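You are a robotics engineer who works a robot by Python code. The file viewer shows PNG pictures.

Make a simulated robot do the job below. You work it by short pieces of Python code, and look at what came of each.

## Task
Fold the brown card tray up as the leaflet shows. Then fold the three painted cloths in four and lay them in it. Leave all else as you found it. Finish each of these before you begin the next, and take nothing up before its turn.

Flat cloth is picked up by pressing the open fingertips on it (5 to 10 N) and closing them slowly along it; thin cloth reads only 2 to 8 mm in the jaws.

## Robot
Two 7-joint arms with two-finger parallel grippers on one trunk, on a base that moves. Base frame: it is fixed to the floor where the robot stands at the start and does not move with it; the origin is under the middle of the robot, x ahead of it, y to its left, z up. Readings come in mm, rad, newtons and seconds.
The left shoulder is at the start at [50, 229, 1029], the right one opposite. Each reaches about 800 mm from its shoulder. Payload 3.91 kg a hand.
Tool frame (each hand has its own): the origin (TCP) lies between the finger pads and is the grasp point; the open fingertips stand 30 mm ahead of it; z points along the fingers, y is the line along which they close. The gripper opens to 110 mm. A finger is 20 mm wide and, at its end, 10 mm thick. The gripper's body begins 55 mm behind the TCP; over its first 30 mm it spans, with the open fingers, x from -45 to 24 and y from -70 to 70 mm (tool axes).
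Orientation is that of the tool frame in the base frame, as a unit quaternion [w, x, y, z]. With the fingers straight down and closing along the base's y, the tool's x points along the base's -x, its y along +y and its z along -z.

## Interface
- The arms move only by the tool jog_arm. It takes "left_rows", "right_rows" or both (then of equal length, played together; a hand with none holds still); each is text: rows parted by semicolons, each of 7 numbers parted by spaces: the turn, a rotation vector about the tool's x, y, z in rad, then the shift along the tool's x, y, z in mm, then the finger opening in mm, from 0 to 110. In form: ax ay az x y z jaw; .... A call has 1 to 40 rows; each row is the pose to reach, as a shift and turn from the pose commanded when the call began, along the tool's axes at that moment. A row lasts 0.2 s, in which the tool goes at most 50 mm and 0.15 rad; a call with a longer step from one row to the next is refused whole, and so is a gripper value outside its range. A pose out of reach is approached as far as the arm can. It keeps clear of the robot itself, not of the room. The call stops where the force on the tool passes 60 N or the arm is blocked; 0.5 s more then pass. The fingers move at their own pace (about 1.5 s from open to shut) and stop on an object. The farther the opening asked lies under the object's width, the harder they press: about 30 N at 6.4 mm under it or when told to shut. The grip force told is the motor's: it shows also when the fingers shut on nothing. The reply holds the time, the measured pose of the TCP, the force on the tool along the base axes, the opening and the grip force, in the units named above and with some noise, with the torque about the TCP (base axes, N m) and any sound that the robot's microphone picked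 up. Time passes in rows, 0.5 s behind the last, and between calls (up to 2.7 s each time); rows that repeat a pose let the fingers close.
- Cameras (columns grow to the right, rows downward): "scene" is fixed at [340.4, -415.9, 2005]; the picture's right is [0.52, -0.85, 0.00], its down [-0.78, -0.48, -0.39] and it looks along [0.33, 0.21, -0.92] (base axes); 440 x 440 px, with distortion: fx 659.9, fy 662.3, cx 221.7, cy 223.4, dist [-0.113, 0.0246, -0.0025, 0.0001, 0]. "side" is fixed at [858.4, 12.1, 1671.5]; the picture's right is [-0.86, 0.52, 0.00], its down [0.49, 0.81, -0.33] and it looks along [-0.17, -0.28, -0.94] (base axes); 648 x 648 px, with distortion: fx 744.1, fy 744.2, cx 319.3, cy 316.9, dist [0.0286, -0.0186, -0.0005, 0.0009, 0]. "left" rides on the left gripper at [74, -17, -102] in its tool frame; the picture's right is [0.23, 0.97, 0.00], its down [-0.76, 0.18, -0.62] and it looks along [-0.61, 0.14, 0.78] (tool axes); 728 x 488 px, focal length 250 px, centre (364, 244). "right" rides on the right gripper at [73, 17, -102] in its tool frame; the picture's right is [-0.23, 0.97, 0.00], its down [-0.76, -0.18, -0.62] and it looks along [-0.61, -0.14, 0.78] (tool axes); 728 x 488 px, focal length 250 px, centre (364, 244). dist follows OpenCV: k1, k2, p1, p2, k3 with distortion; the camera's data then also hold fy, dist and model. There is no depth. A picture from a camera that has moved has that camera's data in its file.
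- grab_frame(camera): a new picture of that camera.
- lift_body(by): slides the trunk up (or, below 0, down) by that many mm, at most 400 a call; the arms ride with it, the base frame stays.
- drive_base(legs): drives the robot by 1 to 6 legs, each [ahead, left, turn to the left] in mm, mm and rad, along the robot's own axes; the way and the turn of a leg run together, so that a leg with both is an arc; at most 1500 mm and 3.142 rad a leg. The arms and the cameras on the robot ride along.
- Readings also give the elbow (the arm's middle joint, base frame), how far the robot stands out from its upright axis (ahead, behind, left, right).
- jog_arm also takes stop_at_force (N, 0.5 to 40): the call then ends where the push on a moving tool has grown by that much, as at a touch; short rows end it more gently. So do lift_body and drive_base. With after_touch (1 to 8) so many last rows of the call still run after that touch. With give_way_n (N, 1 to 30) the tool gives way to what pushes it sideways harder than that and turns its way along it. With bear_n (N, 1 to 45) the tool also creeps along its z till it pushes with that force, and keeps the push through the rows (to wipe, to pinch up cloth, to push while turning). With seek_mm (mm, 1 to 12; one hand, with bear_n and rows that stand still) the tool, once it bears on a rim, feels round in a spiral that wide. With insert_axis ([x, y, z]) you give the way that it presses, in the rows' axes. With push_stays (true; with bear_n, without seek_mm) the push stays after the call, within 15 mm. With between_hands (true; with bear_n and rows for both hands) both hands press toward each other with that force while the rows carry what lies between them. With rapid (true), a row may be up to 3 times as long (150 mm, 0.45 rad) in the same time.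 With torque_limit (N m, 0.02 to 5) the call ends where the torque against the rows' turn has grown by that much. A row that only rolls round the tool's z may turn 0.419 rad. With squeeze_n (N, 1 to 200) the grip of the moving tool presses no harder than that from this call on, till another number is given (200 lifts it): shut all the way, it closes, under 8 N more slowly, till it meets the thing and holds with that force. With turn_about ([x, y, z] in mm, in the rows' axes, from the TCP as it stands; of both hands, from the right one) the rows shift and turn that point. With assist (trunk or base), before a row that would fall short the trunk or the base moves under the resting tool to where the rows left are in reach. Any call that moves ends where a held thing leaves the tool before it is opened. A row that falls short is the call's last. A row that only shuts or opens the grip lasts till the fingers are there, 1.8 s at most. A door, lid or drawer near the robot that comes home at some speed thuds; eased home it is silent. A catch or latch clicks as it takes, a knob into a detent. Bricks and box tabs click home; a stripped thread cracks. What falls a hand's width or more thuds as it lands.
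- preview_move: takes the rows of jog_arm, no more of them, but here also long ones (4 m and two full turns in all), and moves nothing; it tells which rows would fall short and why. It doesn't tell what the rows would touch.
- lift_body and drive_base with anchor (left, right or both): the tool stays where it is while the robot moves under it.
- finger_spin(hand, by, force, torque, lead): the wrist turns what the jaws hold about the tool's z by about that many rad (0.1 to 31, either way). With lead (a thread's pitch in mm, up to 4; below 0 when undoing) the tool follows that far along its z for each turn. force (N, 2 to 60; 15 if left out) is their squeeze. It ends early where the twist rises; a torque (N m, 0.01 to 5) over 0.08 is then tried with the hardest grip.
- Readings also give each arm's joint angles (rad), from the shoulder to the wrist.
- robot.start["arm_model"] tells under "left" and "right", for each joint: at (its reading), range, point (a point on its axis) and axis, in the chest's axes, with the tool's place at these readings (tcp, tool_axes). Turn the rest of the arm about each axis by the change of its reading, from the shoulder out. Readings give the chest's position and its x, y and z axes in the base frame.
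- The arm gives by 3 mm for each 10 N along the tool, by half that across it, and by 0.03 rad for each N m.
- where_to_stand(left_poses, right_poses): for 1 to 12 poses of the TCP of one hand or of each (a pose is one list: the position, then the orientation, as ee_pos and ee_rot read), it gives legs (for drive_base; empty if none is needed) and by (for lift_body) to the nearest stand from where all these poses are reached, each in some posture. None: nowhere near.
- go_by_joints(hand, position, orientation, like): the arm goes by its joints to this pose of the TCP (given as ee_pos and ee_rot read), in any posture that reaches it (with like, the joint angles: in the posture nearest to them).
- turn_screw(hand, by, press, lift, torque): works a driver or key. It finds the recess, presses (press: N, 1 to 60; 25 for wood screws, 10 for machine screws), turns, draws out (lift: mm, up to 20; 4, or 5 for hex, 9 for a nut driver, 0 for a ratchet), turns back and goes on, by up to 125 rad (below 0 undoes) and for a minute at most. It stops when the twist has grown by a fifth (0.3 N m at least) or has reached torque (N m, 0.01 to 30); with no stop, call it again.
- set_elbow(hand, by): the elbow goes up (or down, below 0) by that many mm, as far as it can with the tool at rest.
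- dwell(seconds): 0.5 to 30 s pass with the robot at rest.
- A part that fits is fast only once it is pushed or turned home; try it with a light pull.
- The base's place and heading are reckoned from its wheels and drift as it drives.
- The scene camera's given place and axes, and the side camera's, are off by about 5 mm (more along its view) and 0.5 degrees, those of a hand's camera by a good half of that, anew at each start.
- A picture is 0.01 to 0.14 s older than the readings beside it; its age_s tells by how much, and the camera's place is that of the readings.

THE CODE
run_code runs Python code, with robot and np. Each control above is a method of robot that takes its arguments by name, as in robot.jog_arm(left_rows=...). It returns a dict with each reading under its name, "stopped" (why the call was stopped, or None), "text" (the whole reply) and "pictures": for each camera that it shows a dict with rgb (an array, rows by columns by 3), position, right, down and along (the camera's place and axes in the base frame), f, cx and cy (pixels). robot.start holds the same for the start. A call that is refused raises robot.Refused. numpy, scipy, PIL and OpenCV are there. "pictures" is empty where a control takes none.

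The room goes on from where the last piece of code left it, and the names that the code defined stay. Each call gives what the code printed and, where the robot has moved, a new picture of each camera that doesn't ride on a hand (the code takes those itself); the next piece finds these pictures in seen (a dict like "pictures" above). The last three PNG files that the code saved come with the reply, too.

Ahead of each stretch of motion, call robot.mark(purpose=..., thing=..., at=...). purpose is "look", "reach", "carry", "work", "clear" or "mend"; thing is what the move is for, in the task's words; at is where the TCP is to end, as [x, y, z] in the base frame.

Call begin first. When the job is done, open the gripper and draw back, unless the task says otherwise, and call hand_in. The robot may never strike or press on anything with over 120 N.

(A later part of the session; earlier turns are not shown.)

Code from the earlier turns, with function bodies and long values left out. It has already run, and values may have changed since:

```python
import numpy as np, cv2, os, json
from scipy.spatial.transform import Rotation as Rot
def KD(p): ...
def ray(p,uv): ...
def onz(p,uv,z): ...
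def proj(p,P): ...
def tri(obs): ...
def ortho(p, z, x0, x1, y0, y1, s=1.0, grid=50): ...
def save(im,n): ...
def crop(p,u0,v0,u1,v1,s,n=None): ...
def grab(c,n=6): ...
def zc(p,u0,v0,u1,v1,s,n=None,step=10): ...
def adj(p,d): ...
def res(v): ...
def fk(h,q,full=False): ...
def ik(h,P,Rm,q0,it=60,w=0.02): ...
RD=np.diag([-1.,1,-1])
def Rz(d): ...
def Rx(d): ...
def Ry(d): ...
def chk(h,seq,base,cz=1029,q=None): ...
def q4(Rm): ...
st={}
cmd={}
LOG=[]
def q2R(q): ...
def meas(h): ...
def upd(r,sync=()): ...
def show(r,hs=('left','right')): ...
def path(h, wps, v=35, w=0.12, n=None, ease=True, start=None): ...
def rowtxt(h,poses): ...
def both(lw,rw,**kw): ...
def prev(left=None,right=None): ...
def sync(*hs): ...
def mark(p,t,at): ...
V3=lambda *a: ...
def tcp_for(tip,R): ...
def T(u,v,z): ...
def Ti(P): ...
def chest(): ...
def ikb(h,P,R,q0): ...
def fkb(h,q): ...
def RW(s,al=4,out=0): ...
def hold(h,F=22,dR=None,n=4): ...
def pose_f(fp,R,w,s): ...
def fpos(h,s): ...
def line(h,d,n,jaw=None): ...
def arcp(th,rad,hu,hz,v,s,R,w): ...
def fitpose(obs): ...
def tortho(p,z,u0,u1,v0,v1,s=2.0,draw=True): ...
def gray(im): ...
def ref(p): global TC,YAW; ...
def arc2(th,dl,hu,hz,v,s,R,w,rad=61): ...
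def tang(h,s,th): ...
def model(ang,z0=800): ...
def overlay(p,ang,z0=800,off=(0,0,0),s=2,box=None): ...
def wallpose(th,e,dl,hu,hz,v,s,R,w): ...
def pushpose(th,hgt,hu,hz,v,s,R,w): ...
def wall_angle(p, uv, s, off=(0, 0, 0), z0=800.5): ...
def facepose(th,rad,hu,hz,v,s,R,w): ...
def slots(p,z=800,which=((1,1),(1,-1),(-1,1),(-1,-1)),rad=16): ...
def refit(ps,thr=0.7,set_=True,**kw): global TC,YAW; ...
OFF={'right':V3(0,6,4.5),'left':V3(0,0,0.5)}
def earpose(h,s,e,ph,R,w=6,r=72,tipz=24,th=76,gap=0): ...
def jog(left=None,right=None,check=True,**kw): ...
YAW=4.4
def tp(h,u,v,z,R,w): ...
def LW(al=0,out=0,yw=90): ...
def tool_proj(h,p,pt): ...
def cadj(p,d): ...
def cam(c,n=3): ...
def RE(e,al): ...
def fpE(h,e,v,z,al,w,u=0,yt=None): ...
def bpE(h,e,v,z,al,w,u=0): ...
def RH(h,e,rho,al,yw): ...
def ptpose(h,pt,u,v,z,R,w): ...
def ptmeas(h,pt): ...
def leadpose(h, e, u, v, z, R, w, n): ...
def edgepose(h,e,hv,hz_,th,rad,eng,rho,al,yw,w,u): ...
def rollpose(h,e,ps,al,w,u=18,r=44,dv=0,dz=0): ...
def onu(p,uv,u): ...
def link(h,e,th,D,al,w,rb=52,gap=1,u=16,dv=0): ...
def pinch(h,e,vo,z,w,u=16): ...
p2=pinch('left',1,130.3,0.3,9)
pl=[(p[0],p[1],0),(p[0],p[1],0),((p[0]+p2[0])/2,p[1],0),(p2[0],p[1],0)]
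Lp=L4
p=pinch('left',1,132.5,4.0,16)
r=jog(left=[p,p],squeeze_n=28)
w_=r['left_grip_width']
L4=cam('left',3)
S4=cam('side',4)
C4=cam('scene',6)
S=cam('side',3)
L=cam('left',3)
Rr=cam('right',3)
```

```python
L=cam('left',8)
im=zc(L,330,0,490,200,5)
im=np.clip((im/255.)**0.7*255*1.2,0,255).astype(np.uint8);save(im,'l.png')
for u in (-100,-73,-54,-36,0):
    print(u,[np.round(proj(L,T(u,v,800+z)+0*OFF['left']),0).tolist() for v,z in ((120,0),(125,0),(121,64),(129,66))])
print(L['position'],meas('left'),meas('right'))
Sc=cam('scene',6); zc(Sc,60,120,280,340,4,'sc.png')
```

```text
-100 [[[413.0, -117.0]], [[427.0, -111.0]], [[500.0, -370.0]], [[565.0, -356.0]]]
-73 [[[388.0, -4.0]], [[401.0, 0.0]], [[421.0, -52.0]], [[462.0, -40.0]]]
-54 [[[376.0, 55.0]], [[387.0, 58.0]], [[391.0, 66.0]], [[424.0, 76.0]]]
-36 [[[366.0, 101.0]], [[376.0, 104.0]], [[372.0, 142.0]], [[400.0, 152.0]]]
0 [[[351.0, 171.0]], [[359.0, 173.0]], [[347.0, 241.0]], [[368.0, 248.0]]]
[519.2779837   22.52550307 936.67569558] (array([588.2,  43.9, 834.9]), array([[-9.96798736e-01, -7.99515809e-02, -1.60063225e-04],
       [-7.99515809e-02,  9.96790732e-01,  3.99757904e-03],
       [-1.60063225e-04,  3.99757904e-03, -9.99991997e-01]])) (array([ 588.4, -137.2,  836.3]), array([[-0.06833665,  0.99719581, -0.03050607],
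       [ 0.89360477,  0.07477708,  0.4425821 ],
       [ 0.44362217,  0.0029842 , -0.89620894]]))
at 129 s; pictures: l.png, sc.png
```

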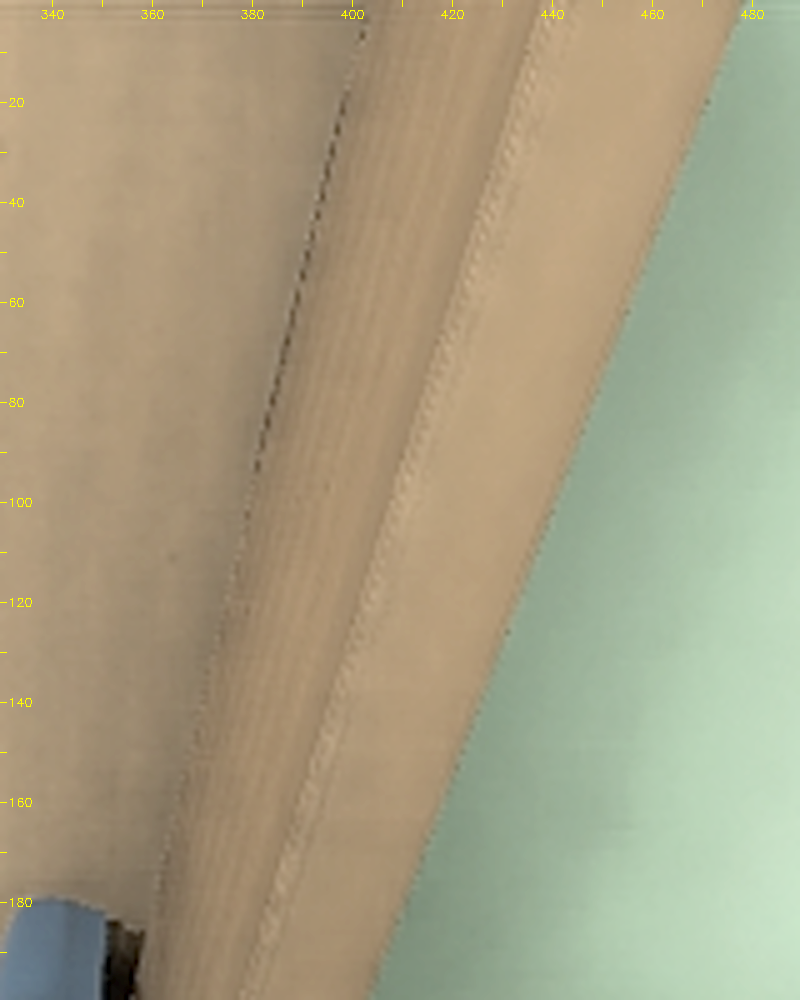

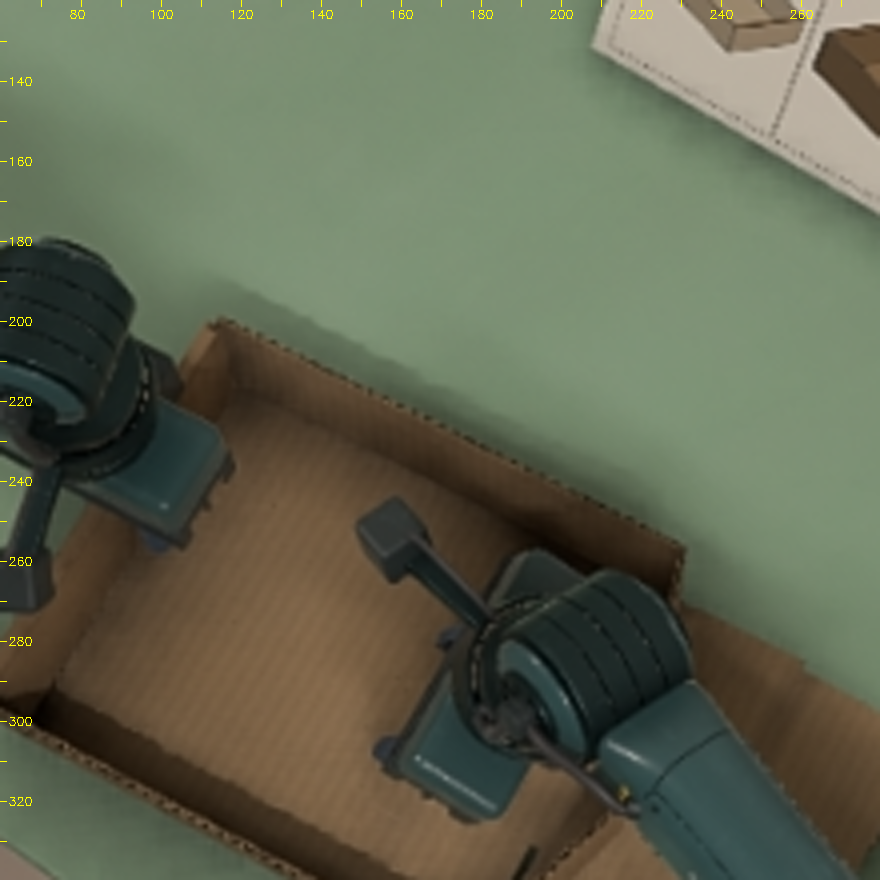

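```python
R0_=RH('left',1,0,0,0)
print(ptmeas('left',(0,0,30)),cmd['left'][0])
w1=tp('left',16,124.5,45,R0_,16);w2=tp('left',12,124.5,75,R0_,16);w3=tp('left',2,124,75,R0_,0)
mark('work','brown card tray: press the left inner wall down into its slots',tp('left',2,124,63,R0_,0)[0])
r=jog(left=path('left',[w1,w2,w3],v=28));show(r,('left',))
r=jog(left=line('left',(0,0,-14),7),stop_at_force=4);show(r)
print(ptmeas('left',(0,0,30)))
```

```text
[ 16.12526852 123.94010219   3.90024009] [588.02852777  44.56892533 835.        ]
t=129.9 stop=None ["left joints allow a turn about the tool's z of: [1.222, -5.236]", 'stops so far: 1, the hardest at 68 N']
  left p=[574.6, 42.4, 905.9] F=[-0.4, -0.3, -0.2] T=[0.04, -0.04, 0.0] w=0.0 g=21.2 q=[1.87, 0.65, -1.7, 1.96, -1.33, 1.53, -1.77]
t=129.9 stop=None ["left joints allow a turn about the tool's z of: [1.222, -5.236]", 'stops so far: 1, the hardest at 68 N']
  left p=[574.6, 42.4, 905.9] F=[-0.4, -0.3, -0.2] T=[0.04, -0.04, 0.0] w=0.0 g=21.2 q=[1.87, 0.65, -1.7, 1.96, -1.33, 1.53, -1.77]
t=132.0 stop=stopped in row 7 (left hand): the force on the tool changed by as much as was asked; the commanded pose now lies on the row's line, as far along as the tool got ["left joints allow a turn about the tool's z of: [1.222, -5.061]", 'heard: click, click', 'stops so far: 1, the hardest at 68 N', "stopped in row 7 (left hand): the force on the tool changed by as much as was asked; the commanded pose now lies on the row's line, as far along as the tool got"]
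  left p=[574.7, 42.3, 895.3] F=[-1.1, 0.5, 1.4] T=[0.03, 0.01, -0.01] w=0.0 g=21.4 q=[1.87, 0.65, -1.73, 1.97, -1.34, 1.5, -1.77]
t=132.0 stop=stopped in row 7 (left hand): the force on the tool changed by as much as was asked; the commanded pose now lies on the row's line, as far along as the tool got ["left joints allow a turn about the tool's z of: [1.222, -5.061]", 'heard: click, click', 'stops so far: 1, the hardest at 68 N', "stopped in row 7 (left hand): the force on the tool changed by as much as was asked; the commanded pose now lies on the row's line, as far along as the tool got"]
  left p=[574.7, 42.3, 895.3] F=[-1.1, 0.5, 1.4] T=[0.03, 0.01, -0.01] w=0.0 g=21.4 q=[1.87, 0.65, -1.73, 1.97, -1.34, 1.5, -1.77]
  right p=[588.4, -137.2, 836.3] F=[-1.6, -2.0, 23.8] T=[-0.01, 0.25, -0.01] w=49.6 g=0.1 q=[1.53, 0.73, -1.6, 1.94, -1.41, 1.12, -0.48]
[  2.47733726 123.17337724  64.30012005]
at 132 s; pictures: scene, side
```

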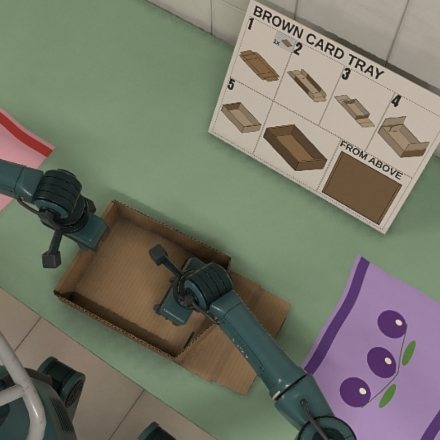

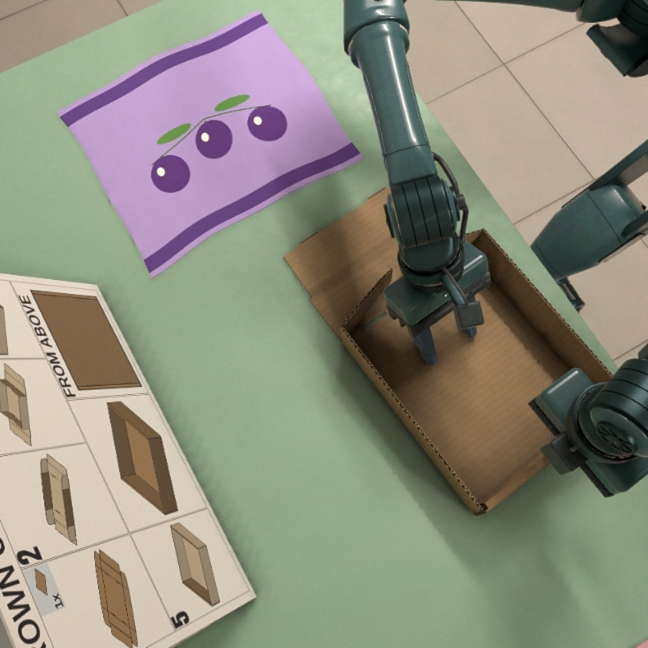

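```python
import re,ast
def parse(t):
    d={}
    for l in t.split('\n'):
        if ': ' in l:
            k,v=l.split(': ',1)
            try: d[k]=ast.literal_eval(v)
            except Exception: d[k]=v
    return d
for i,t in enumerate(LOG[-26:]):
    d=parse(t);p=np.array(d['left_ee_pos']);R=q2R(d['left_ee_rot']);w=d['left_grip_width']
    Rt=Rz(-YAW)@R@RD.T
    e=Rot.from_matrix(Rt).as_euler('XYZ',degrees=True)
    A=Ti(p+R@V3(10,w/2+5,30)-OFF['left'])-[0,0,800];B=Ti(p+R@V3(10,-w/2-5,30)-OFF['left'])-[0,0,800]
    print(i,d['time'],'al,rho,yw',(e*[-1,1,1]).round(1),'w',w,'A',A.round(1),'B',B.round(1),'F',d['left_ft_force'])
print(st['time'],meas('left')[0],meas('right')[0])
```

```text
0 87.0 al,rho,yw [ 3.8 -0.2 -0. ] w 69.6 A [-13.3 280.6   4.7] B [-13.4 201.2  10. ] F [-0.1, 0.3, 0.1]
1 88.6 al,rho,yw [ 3.6 -0.2 -0. ] w 69.6 A [-13.1 277.1  -2.8] B [-13.1 197.7   2.2] F [-0.5, 0.1, 0.7]
2 89.7 al,rho,yw [ 4.  -0.1  0.4] w 70.7 A [-12.8 267.5  -2.6] B [-12.2 187.    3.1] F [-0.3, 6.8, 3.6]
3 91.1 al,rho,yw [ 4.2 -0.1  0.3] w 70.6 A [-12.7 262.4  30.3] B [-12.3 182.   36.3] F [0.2, 6.2, 0.4]
4 93.1 al,rho,yw [15.4 -0.3  0.2] w 10.1 A [-13.9 300.1  35.2] B [-13.8 280.7  40.5] F [0.1, 0.4, -0.2]
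5 95.4 al,rho,yw [3.9 0.1 0.7] w 63.6 A [-13.2 267.5  -2.4] B [-12.3 194.1   2.6] F [-0.2, 6.6, 3.8]
6 97.7 al,rho,yw [4.7 0.  0.7] w 62.5 A [-12.3 198.4 107.7] B [-11.5 126.2 113.7] F [-0.1, 0.4, 0.1]
7 100.8 al,rho,yw [-0.2 -1.  93.8] w 43.4 A [-30.3 273.2   3.1] B [ 23.  276.7   4. ] F [-0.6, 0.1, 0.3]
8 102.4 al,rho,yw [-0.2 -1.  93.6] w 43.6 A [-30.3 271.5  -2.8] B [ 23.2 274.9  -1.9] F [-0.8, 0.9, 1.2]
9 103.4 al,rho,yw [-0.1 -0.6 93.8] w 43.4 A [-29.3 262.2  -2.9] B [ 24.  265.7  -2.3] F [-1.4, 7.2, 4.2]
10 104.9 al,rho,yw [ 0.  14.9 93.7] w 43.4 A [-29.7 260.6  14.1] B [ 21.8 264.    0.4] F [-0.9, 5.5, 0.5]
11 107.2 al,rho,yw [25.9 -0.  31.7] w 43.3 A [-20.1 232.5  74.1] B [  7.9 191.7  93.9] F [0.6, 1.9, -0.8]
12 109.0 al,rho,yw [26.6 -0.4 -0. ] w 64.8 A [  5.8 176.1  67.4] B [  5.8 109.2 100.9] F [1.3, 2.6, 2.7]
13 111.3 al,rho,yw [10.  -0.7 -0.1] w 37.6 A [  9.5 126.6  60.4] B [ 9.4 79.7 68.7] F [-0.6, 4.7, 9.2]
14 112.2 al,rho,yw [ 9.6 -1.  -0.1] w 37.8 A [  9.4 126.8  60.6] B [ 9.4 79.7 68.5] F [1.6, 3.9, 8.3]
15 114.4 al,rho,yw [25.5 -0.   0.2] w 64.6 A [  3.7 237.9  70.6] B [  3.9 170.6 102.7] F [0.3, 0.3, -0.2]
16 119.0 al,rho,yw [26.5 -0.2  0.1] w 58.6 A [  6.5 149.7  52.3] B [ 6.7 88.3 82.9] F [0.7, -1.1, 5.7]
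17 121.1 al,rho,yw [ 5.4 -0.   0.2] w 30.1 A [  6.5 135.6  30. ] B [ 6.6 95.7 33.8] F [-0.9, -1.5, 5.6]
18 122.3 al,rho,yw [ 1.  -0.3  0.3] w 20.6 A [  6.6 134.7  25.5] B [  6.8 104.1  26. ] F [-0.8, -8.0, 14.2]
19 124.0 al,rho,yw [0.2 0.1 0.4] w 34.0 A [  6.1 134.9   3.3] B [ 6.4 90.9  3.5] F [-0.1, -0.8, 0.9]
20 125.7 al,rho,yw [ 1.  -0.1  0.3] w 16.6 A [  6.  135.6   3.6] B [  6.2 109.    4. ] F [0.7, -6.8, 4.1]
21 126.8 al,rho,yw [-0.3 -0.   0.3] w 8.8 A [  6.3 135.5   4.1] B [  6.4 116.7   3.9] F [-1.8, 2.0, 1.1]
22 127.8 al,rho,yw [-0.2  0.1  0.4] w 9.4 A [  6.3 135.8   3.7] B [  6.4 116.4   3.6] F [-2.7, 1.8, 7.1]
23 128.6 al,rho,yw [-0.2 -0.   0.3] w 16.3 A [  6.1 137.    4. ] B [  6.2 110.7   3.8] F [-0.2, -0.1, 0.0]
24 129.9 al,rho,yw [0.1 0.  0.3] w 0.0 A [ -7.6 128.2  74.9] B [ -7.5 118.2  74.9] F [-0.4, -0.3, -0.2]
25 132.0 al,rho,yw [0.1 0.1 0.3] w 0.0 A [ -7.5 128.1  64.3] B [ -7.5 118.1  64.3] F [-1.1, 0.5, 1.4]
132.0 [574.7  42.3 895.3] [ 588.4 -137.2  836.3]
at 132 s; pictures: none, as the robot has not moved
```

```python
RL=RH('left',1,0,0,0)
Rr_=lambda al,yw=-90,rho=0: RH('right',-1,rho,al,yw)
print(ptmeas('right',(0,0,30)))
rw=[tp('right',0,-68,62,Rr_(19),48),tp('right',0,-120,100,Rr_(11),46),tp('right',-1,-200,96,Rr_(4,-92),44),tp('right',-3,-281,48,Rr_(0,-93.5,-1),44)]
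lw=[tp('left',2,119,73,RL,6),tp('left',0,92,73,RL,24),tp('left',0,56,42,RL,44),tp('left',0,45,3,RL,50)]
mark('reach','brown card tray: right end flap (left hand holds the floor)',rw[-1][0])
r=jog(**both(lw,rw,v=36))
sync('right')
r=hold('left',22)
print(ptmeas('right',(0,0,30)),ptmeas('left',(0,0,30)))
S5=cam('side',6);Rr=cam('right',4)
save(tortho(S5,800,-200,200,-420,0,2.2),'s.png');save(Rr['rgb'],'r.png')
```

```text
[  0.20185465 -43.72667273   4.89047681]
  ! right off by [ -0.8   1.7 -10. ]
t=135.4 stop=None ["left joints allow a turn about the tool's z of: [1.222, -4.712]", "right joints allow a turn about the tool's z of: [3.665, -2.269]", 'stops so far: 1, the hardest at 68 N']
  left p=[577.5, -35.8, 834.1] F=[-0.6, -0.2, 0.0] T=[0.03, -0.07, 0.0] w=50.6 g=0.0 q=[1.76, 0.39, -1.79, 1.85, -1.44, 1.38, -1.64]
  right p=[600.7, -359.2, 872.5] F=[0.0, 0.1, 0.3] T=[-0.03, -0.02, -0.01] w=43.7 g=0.0 q=[1.73, 1.1, -1.65, 1.95, -1.49, 1.59, -0.73]
t=136.3 stop=None ["left joints allow a turn about the tool's z of: [1.222, -4.712]", 'stops so far: 1, the hardest at 68 N']
  left p=[577.5, -35.7, 830.6] F=[-2.2, 3.5, 22.5] T=[0.16, 0.04, -0.03] w=50.6 g=0.0 q=[1.75, 0.39, -1.8, 1.85, -1.45, 1.38, -1.64]
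[  -4.59141111 -279.35422432   37.90432078] [-0.4177981  45.41725364 -0.39939958]
at 136 s; pictures: scene, side, s.png, r.png
```

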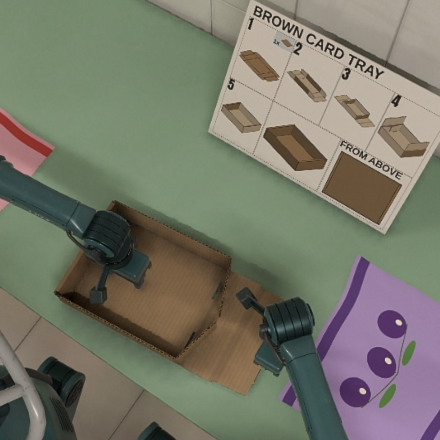

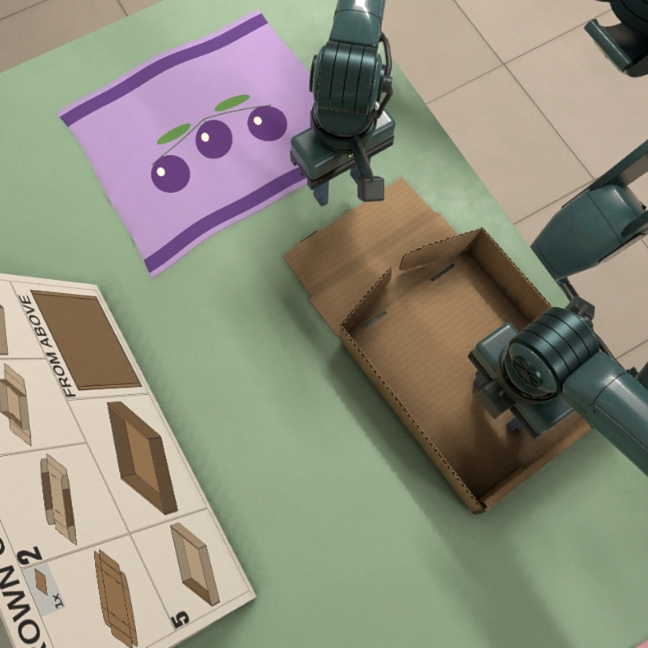

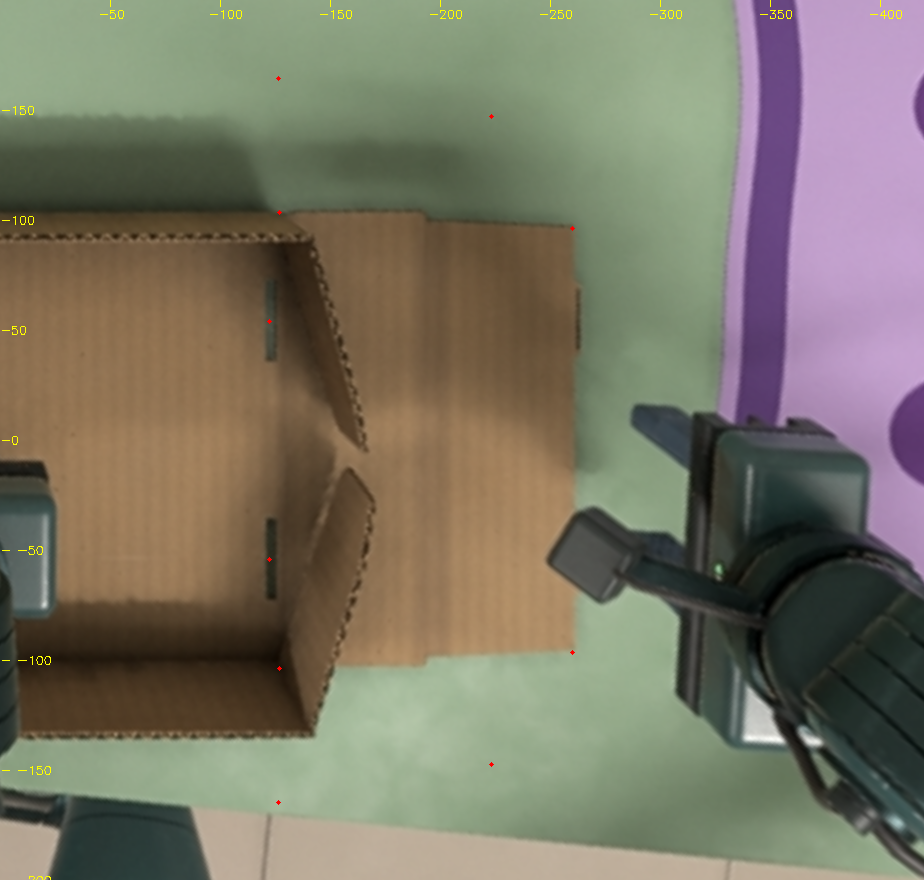

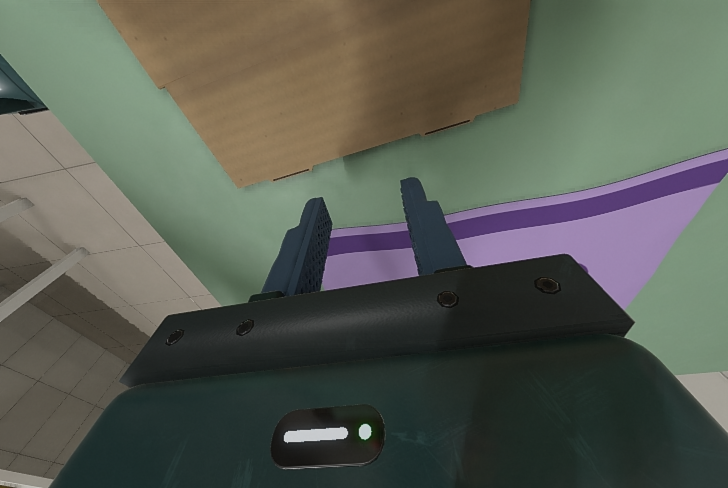

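```python
zc(Rr,220,80,540,220,3,'r.png')
for uv in [(239,187),(330,161.5),(400,141),(516,104),(275,181),(311,171),(426,135),(470,122)]:
    P=onz(Rr,uv,804.5);P=np.array(P).ravel()
    print(uv,Ti(P-OFF['right']).round(1))
```

```text
(239, 187) [ -91.8 -261.1  800. ]
(330, 161.5) [ -22.9 -262.5  800. ]
(400, 141) [  24.9 -262.9  800. ]
(516, 104) [  95.1 -261.9  800. ]
(275, 181) [ -65.  -264.4  800. ]
(311, 171) [ -37.8 -264.9  800. ]
(426, 135) [  41.4 -264.1  800. ]
(470, 122) [  68.5 -264.2  800. ]
at 136 s; pictures: r.png
```

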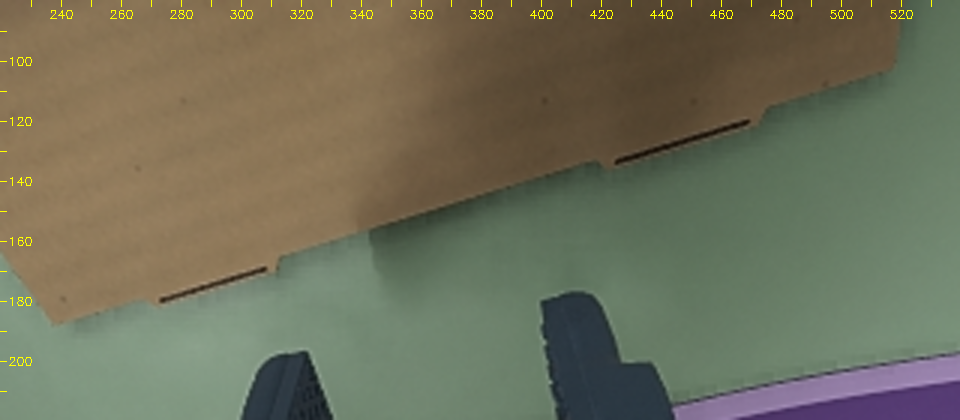

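```python
h='right';w=44;PA=(10,-(w/2+5),30);PB=(10,(w/2+5),30)
Rf=lambda rho,al=0,yw=93.5: RH('right',-1,rho,al,-yw)
EDGE=261.5
p1=ptpose(h,PA,-26,-269,3,Rf(-1),w)
mark('work','brown card tray: raise the right end wall',p1[0])
r=jog(right=path(h,[p1],v=22))
r=jog(right=line(h,(0,0,-10),5),stop_at_force=2)
A=ptmeas(h,PA);print(A.round(1),ptmeas(h,PB).round(1));z0=A[2]
r=jog(right=path(h,[ptpose(h,PA,-26,-(EDGE-4.2),z0-1.2,Rf(-1),w)],n=3))
print(ptmeas(h,PA).round(1),ptmeas(h,PB).round(1))
```

```text
t=137.4 stop=None ["right joints allow a turn about the tool's z of: [3.665, -2.269]", 'stops so far: 1, the hardest at 68 N']
  right p=[604.7, -360.8, 838.4] F=[-0.3, -0.2, 0.2] T=[0.01, -0.04, -0.01] w=43.7 g=0.0 q=[1.69, 1.09, -1.72, 1.94, -1.54, 1.5, -0.74]
t=138.9 stop=stopped in row 5 (right hand): the force on the tool changed by as much as was asked; the commanded pose now lies on the row's line, as far along as the tool got ["right joints allow a turn about the tool's z of: [3.665, -2.269]", 'stops so far: 1, the hardest at 68 N', "stopped in row 5 (right hand): the force on the tool changed by as much as was asked; the commanded pose now lies on the row's line, as far along as the tool got"]
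  right p=[604.6, -360.4, 832.4] F=[-0.1, -1.1, 1.7] T=[-0.05, 0.05, 0.04] w=43.7 g=0.4 q=[1.68, 1.09, -1.72, 1.94, -1.56, 1.49, -0.74]
[ -26.3 -269.3   -2.5] [  27.6 -272.5   -1.7]
  ! right off by [-0.  -3.7  1.5]
t=139.7 stop=None ["right joints allow a turn about the tool's z of: [3.665, -2.269]", 'stops so far: 1, the hardest at 68 N']
  right p=[603.9, -352.3, 832.7] F=[0.5, -7.1, 3.9] T=[-0.2, 0.09, 0.19] w=43.6 g=0.0 q=[1.67, 1.07, -1.72, 1.95, -1.56, 1.49, -0.71]
[ -26.2 -261.3   -2.4] [  27.7 -264.4   -1.3]
at 140 s; pictures: scene, side
```

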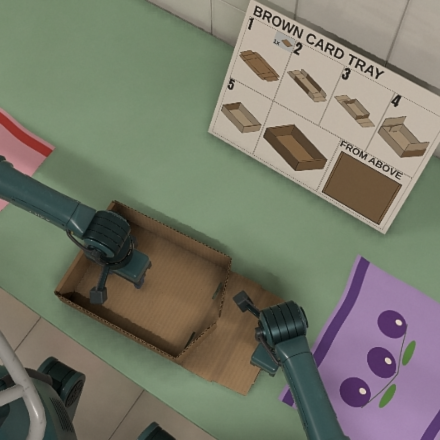

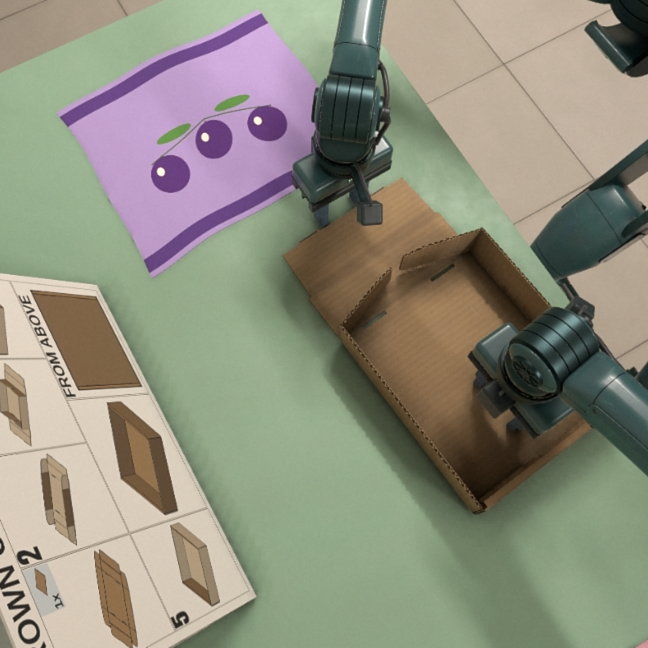

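```python
wp=[ptpose(h,PA,-26,-(EDGE-4.2-dv_),z0-1.2+dz_,Rf(rh),w) for dv_,dz_,rh in[(0.1,4,1.5),(0.4,11,8),(0.9,18,14.5)]]
r=jog(right=path(h,wp,n=5))
print(ptmeas(h,PA).round(1),ptmeas(h,PB).round(1))
Rr=cam('right',3);zc(Rr,200,40,560,260,2.5 if False else 3,'r.png')
```

```text
! right off by [-0.  -3.1  0.1]
t=141.0 stop=None ["right joints allow a turn about the tool's z of: [3.84, -2.094]", 'stops so far: 1, the hardest at 68 N']
  right p=[611.0, -350.2, 841.3] F=[1.1, -8.4, 0.6] T=[-0.2, 0.0, 0.24] w=43.6 g=0.0 q=[1.67, 0.92, -1.72, 1.7, -1.37, 1.7, -0.81]
[ -26.2 -259.9   14. ] [  26.1 -262.9    0.9]
at 141 s; pictures: scene, side, r.png
```

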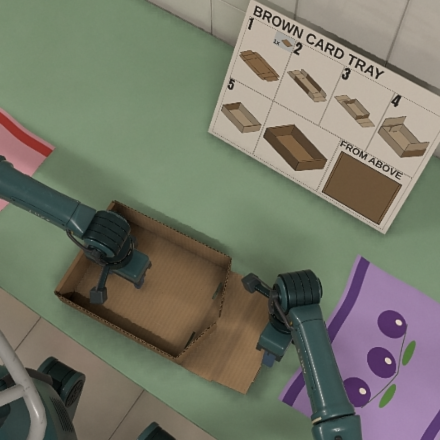

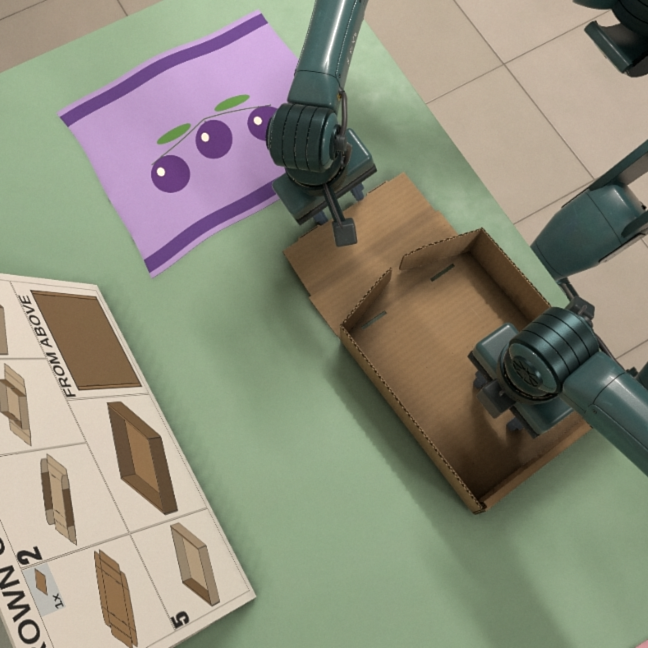

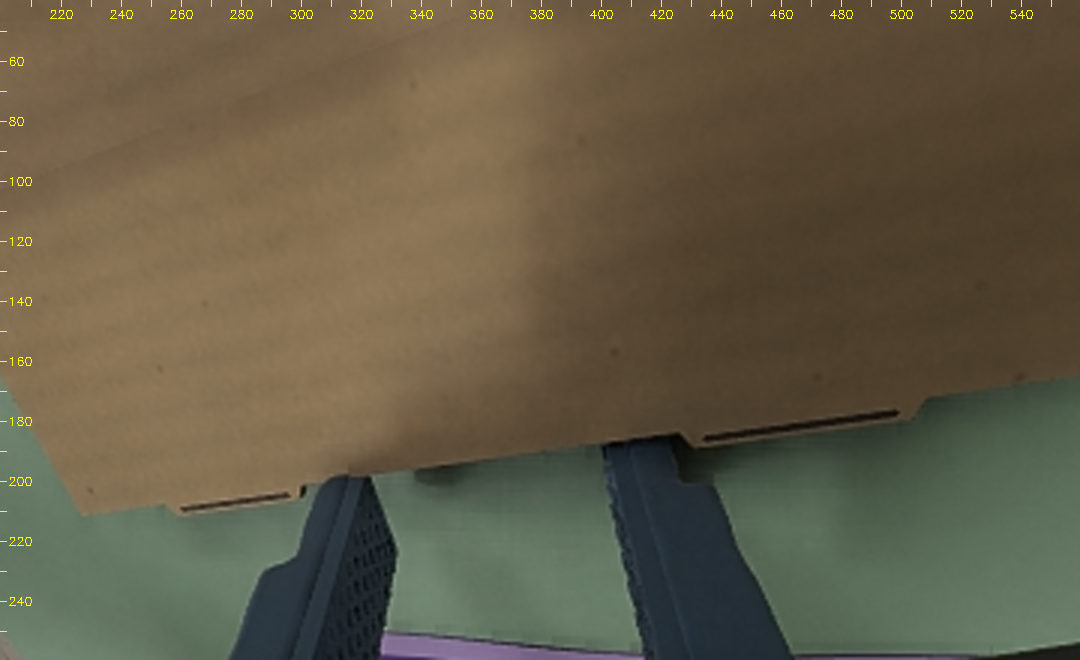

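```python
TAB=[(7.3,128.8,14,14.5,1,88,25.5),(8.5,128.5,14,13,6.5,84,25.5),(12,128.5,14,10.5,12.5,80,25.5),(18,128.7,14,7.5,18,75.5,25),(25,129,14,4,23,70.5,24),(32,129,14,1,26,63.5,23),(39,129,14,0,26,55.5,22),(46,129,14,0,26,47.5,21),(53,128.5,14,0,26,39.5,20),(60,128,14,0,26,31.5,19)]
rows=[edgepose(h,-1,128.2,-2.4,th,rad,eng,rho,al,-yw,44,u) for th,rad,eng,rho,al,yw,u in TAB]
pp=[cmd[h]]+rows
print([ (round(float(np.linalg.norm(b[0]-a[0])),1),round(float(np.linalg.norm(Rot.from_matrix(a[1].T@b[1]).as_rotvec())),3)) for a,b in zip(pp,pp[1:])])
r=jog(right=rows[:8])
print(ptmeas(h,PA).round(1),ptmeas(h,PB).round(1),r['left_ft_force'])
Rr=cam('right',3);save(Rr['rgb'],'r.png');S5=cam('side',4);zc(S5,250,120,550,420,3,'s.png')
```

```text
[(0.7, 0.102), (3.7, 0.134), (5.0, 0.144), (9.1, 0.143), (10.8, 0.143), (11.1, 0.145), (12.8, 0.141), (13.4, 0.14), (13.8, 0.14), (14.4, 0.14)]
t=143.0 stop=None ["right joints allow a turn about the tool's z of: [4.712, -1.222]", 'stops so far: 1, the hardest at 68 N']
  right p=[604.3, -331.6, 896.0] F=[2.1, -2.1, -2.7] T=[-0.11, 0.0, -0.14] w=43.6 g=0.0 q=[1.59, 1.19, -1.48, 1.86, -1.17, 1.41, -1.72]
[ -24.9 -248.6   59.5] [  15.  -216.    75.7] [-2.4, 4.1, 21.8]
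at 143 s; pictures: scene, side, r.png, s.png
```

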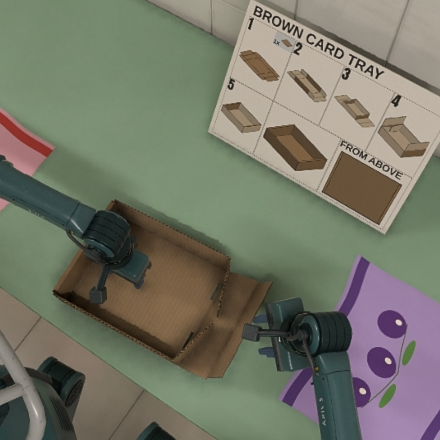

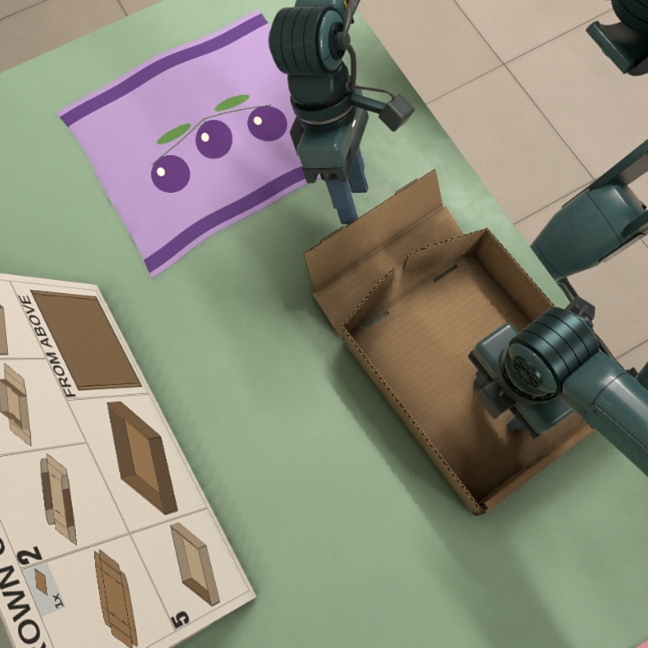

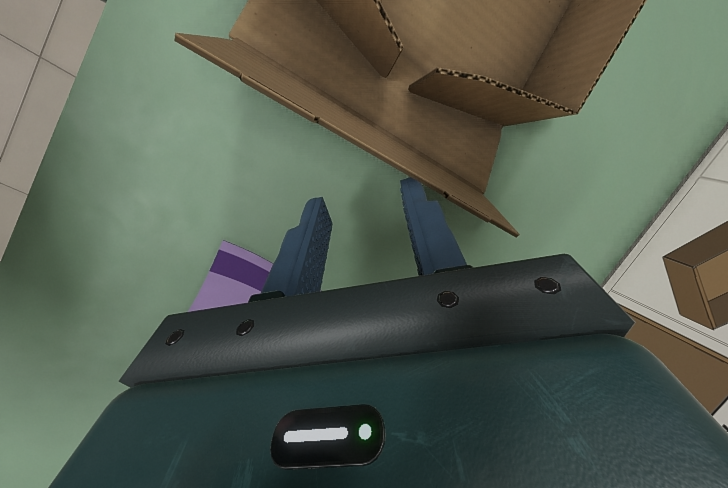

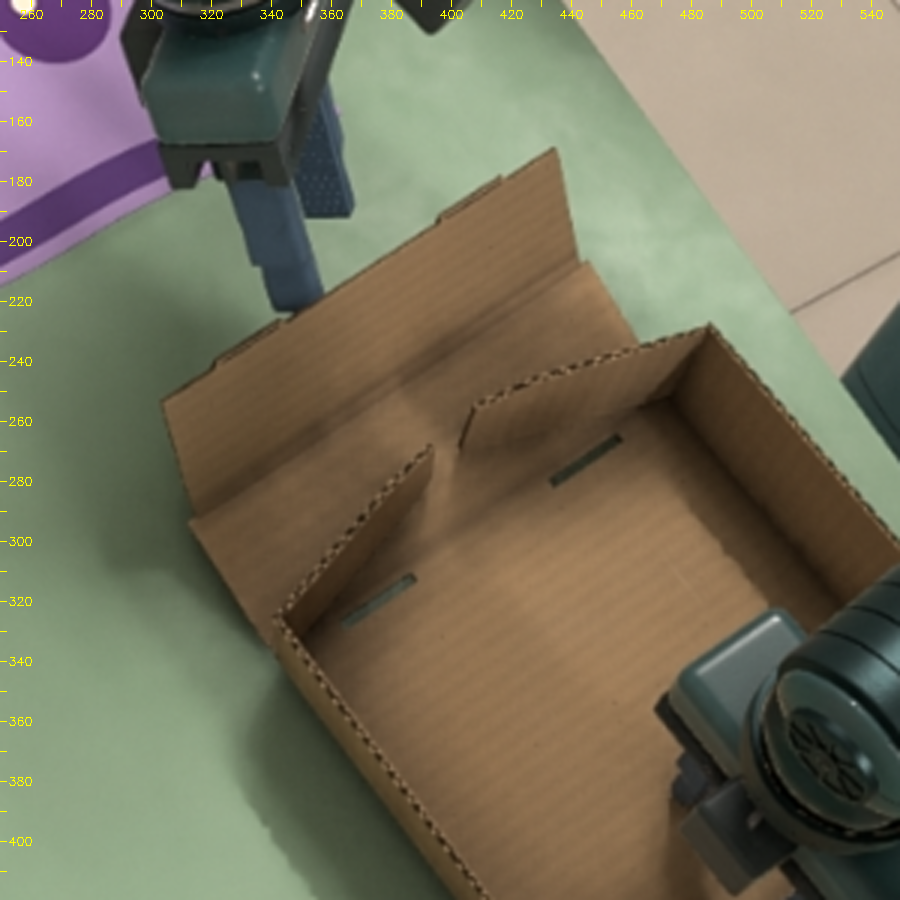

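```python
Rr=cam('right',6);Rq=dict(Rr);Rq['position']=np.array(Rr['position'])-OFF['right']
Sc=cam('scene',8)
zc(Rr,160,0,600,260,2,'r.png');zc(Sc,160,250,300,390,6,'sc.png')
pts={'free+':((303.7,253.7),(518,236)),'free-':((434.3,169),(175,37)),'top+':((313,293.7),(486,192)),'top-':((446,206.7),(230,38)),'ear+top':((393.7,268),(438,71)),'ear-top':((408.3,255),(401,50)),'ear-bot':((403.3,269.3),(387,76))}
for k,(a,b) in pts.items():
    try: print(k,tri((S5,a),(Rq,b)))
    except Exception as ex: print(k,ex)
```

```text
free+ tri() takes 1 positional argument but 2 were given
free- tri() takes 1 positional argument but 2 were given
top+ tri() takes 1 positional argument but 2 were given
top- tri() takes 1 positional argument but 2 were given
ear+top tri() takes 1 positional argument but 2 were given
ear-top tri() takes 1 positional argument but 2 were given
ear-bot tri() takes 1 positional argument but 2 were given
at 143 s; pictures: r.png, sc.png
```

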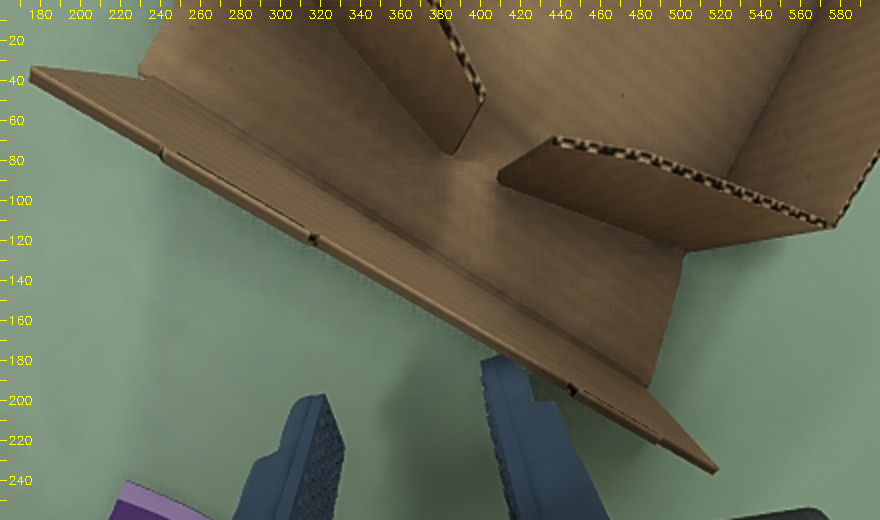

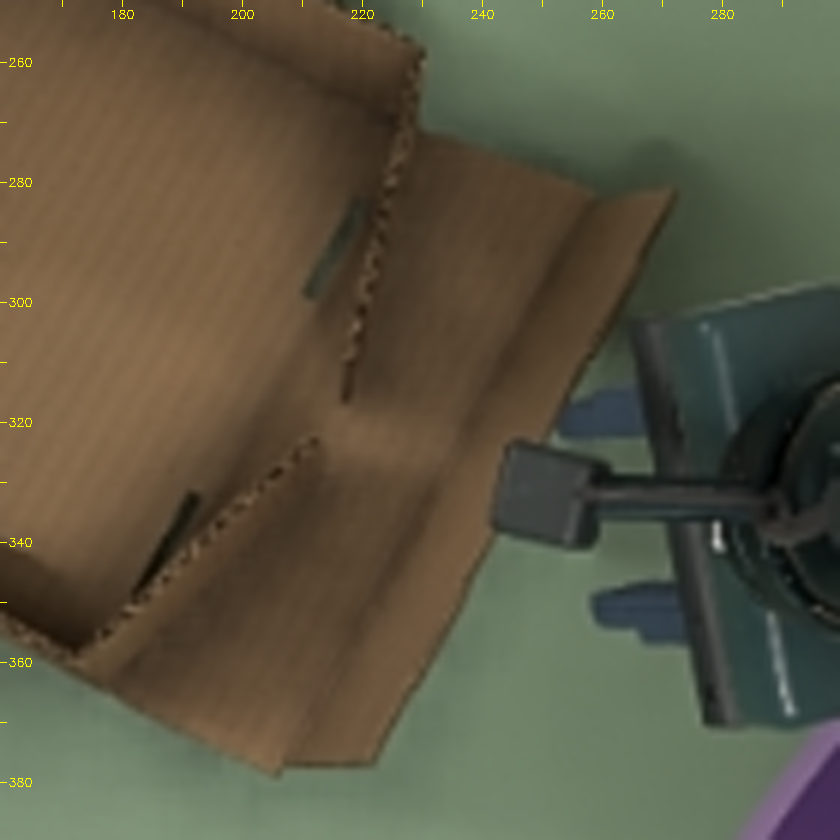

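```python
pts={'free+':((303.7,253.7),(518,234),(272,281.3)),'free-':((434.3,169),(175,34),(222,377)),'top+':((313,293.7),(485,192),(257,282)),'top-':((446,206.7),(229,37),(205.5,379)),'ear+top':((393.7,268),(436,70),(217,316.5)),'ear-top':((408.3,255),(402,50),(212.5,323)),'ear-bot':((403.3,269.3),(386,76),None),'ear+hinge':((342.5,325),(577,113),(230,258))}
for k,(a,b,c) in pts.items():
    X,e=tri([(S5,a),(Rq,b)]+([(Sc,c)] if c else []));print(k,(Ti(X)-[0,0,800]).round(1),e)
for x in(10,-10):
    for y in(0,10): print(x,y,ptmeas(h,(x,22+y,30)).round(1))
```

```text
free+ [  93.2 -214.7   82.5] [0.5, 0.4, 0.6]
free- [ -98.2 -214.2   82.2] [0.2, 0.3, 0.2]
top+ [  99.8 -186.5   23.2] [1.0, 1.4, 2.3]
top- [-105.7 -186.1   18.8] [1.2, 1.8, 1.5]
ear+top [   5.6 -150.8   45.2] [1.5, 4.8, 6.0]
ear-top [ -15.2 -152.4   49.7] [0.7, 1.4, 1.1]
ear-bot [ -12.  -152.1   11.3] [0.8, 0.8]
ear+hinge [ 104.3 -124.7   61.5] [1.1, 1.5, 0.8]
10 0 [  11.3 -219.    74.2]
10 10 [  18.7 -213.    77.2]
-10 0 [  24.8 -232.4   67.9]
-10 10 [  32.1 -226.3   71. ]
at 143 s; pictures: none, as the robot has not moved
```

```python
def wallpose(th,D,rr,al,yw,w,u=18,dv=1.0,h='right',e=-1):
    t,d=np.radians(th),np.radians(D);m=(t+d)/2
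    H2=np.array([127.3+dv,-1.25])+64.6*np.array([np.cos(t),np.sin(t)])+5.3*np.array([np.cos(m),np.sin(m)])
    q=H2+rr*np.array([np.cos(d),np.sin(d)])+1.25*np.array([np.sin(d),-np.cos(d)])
    return leadpose(h,e,u,q[0],q[1],RH(h,e,0,al,e*yw),w,(-np.sin(d),np.cos(d))),q
def lowpts(h,P):
    p,R,w=P
    tips=[V3(x,s*(w/2+y),30) for x in(10,-10) for y in(0,10) for s in(1,-1)]
    body=[V3(x,y,z) for x in(-45,24) for y in(-70,70) for z in(-55,-85)]
    f=lambda L:min((Ti(p+R@c-OFF[h])-[0,0,800] for c in L),key=lambda a:a[2]).round(0)
    return f(tips),f(body)
print(wallpose(20,66,56,26,47.5,44,21)[1])
S1=[(18,64,45,31,44,38,21),(18,62,32,37,40,32,20),(19,59,20,42,36,28,19)]
S2=[(24,61,20,42,33,28,19),(30,64,22,41,29,28,18),(37,68,25,39,24,30,18),(44,72,29,36,18,36,17),(50,78,38,32,10,48,16)]
for s in S1+S2:
    P,q=wallpose(*s);print(s,q.round(1),lowpts(h,P))
rows=path(h,[wallpose(*s)[0] for s in S1+S2],v=12)
print(len(rows),robot.preview_move(right_rows=rowtxt(h,rows))['text'])
```

```text
[216.79950176  75.10921739]
(18, 64, 45, 31, 44, 38, 21) [214.6  62.1] (array([  -9., -262.,   33.]), array([ -12., -352.,   79.]))
(18, 62, 32, 37, 40, 32, 20) [209.9  49.8] (array([  -3., -252.,   18.]), array([  -4., -348.,   52.]))
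(19, 59, 20, 42, 36, 28, 19) [204.9  39.6] (array([   2., -242.,    6.]), array([   3., -342.,   30.]))
(24, 61, 20, 42, 33, 28, 19) [202.   45.5] (array([   4., -240.,   11.]), array([   8., -340.,   36.]))
(30, 64, 22, 41, 29, 28, 18) [198.6  54.2] (array([   6., -238.,   20.]), array([  14., -337.,   47.]))
(37, 68, 25, 39, 24, 30, 18) [193.6  64.5] (array([   9., -235.,   31.]), array([  23., -332.,   62.]))
(44, 72, 29, 36, 18, 36, 17) [187.7  75.3] (array([  11., -236.,   40.]), array([  31., -327.,   79.]))
(50, 78, 38, 32, 10, 48, 16) [181.3  89.9] (array([  15., -241.,   53.]), array([  43., -321.,  103.]))
11 every row is in reach
at 143 s; pictures: scene, side
```

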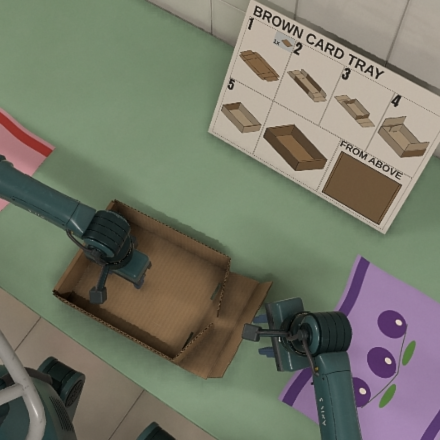

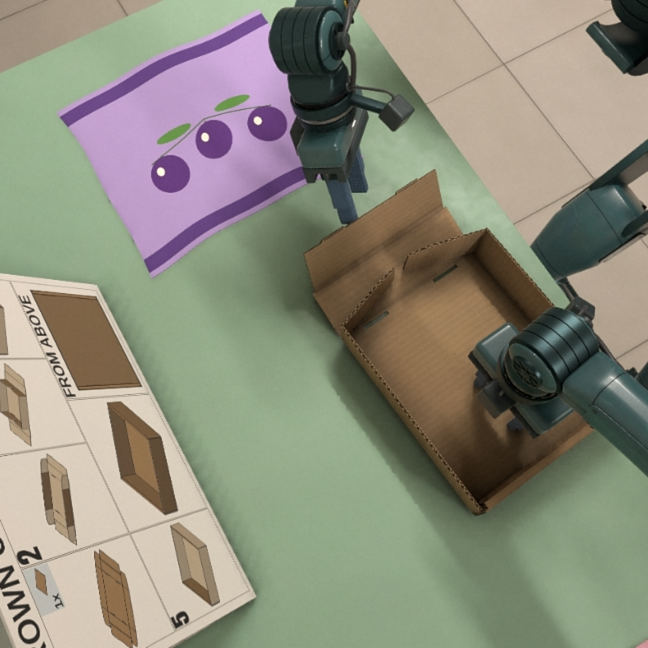

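```python
rows=path(h,[wallpose(*s,dv=-0.5)[0] for s in S1+S2[:3]],v=8)
mark('work','brown card tray: raise the right end wall',rows[-1][0])
r=jog(right=rows,stop_at_force=10)
print(len(rows),ptmeas(h,(10,st['right_grip_width']/2+10,30)).round(1),r['left_ft_force'],r['left_ee_pos'])
Rr=cam('right',4);save(Rr['rgb'],'r.png');S5=cam('side',4);zc(S5,250,120,550,420,3,'s.png')
```

```text
t=145.5 stop=stopped in row 7 (right hand): the force on the tool changed by as much as was asked; the commanded pose now lies on the row's line, as far along as the tool got ["right joints allow a turn about the tool's z of: [5.236, -0.873]", 'stops so far: 1, the hardest at 68 N', "stopped in row 7 (right hand): the force on the tool changed by as much as was asked; the commanded pose now lies on the row's line, as far along as the tool got"]
  right p=[609.8, -330.4, 859.4] F=[1.5, -3.4, 1.1] T=[-0.02, 0.02, -0.11] w=28.4 g=0.1 q=[1.41, 1.23, -1.45, 1.78, -1.0, 1.24, -2.1]
11 [  14.8 -212.9   47.8] [-3.4, 5.8, 22.1] [577.3, -35.6, 830.6]
at 146 s; pictures: scene, side, r.png, s.png
```

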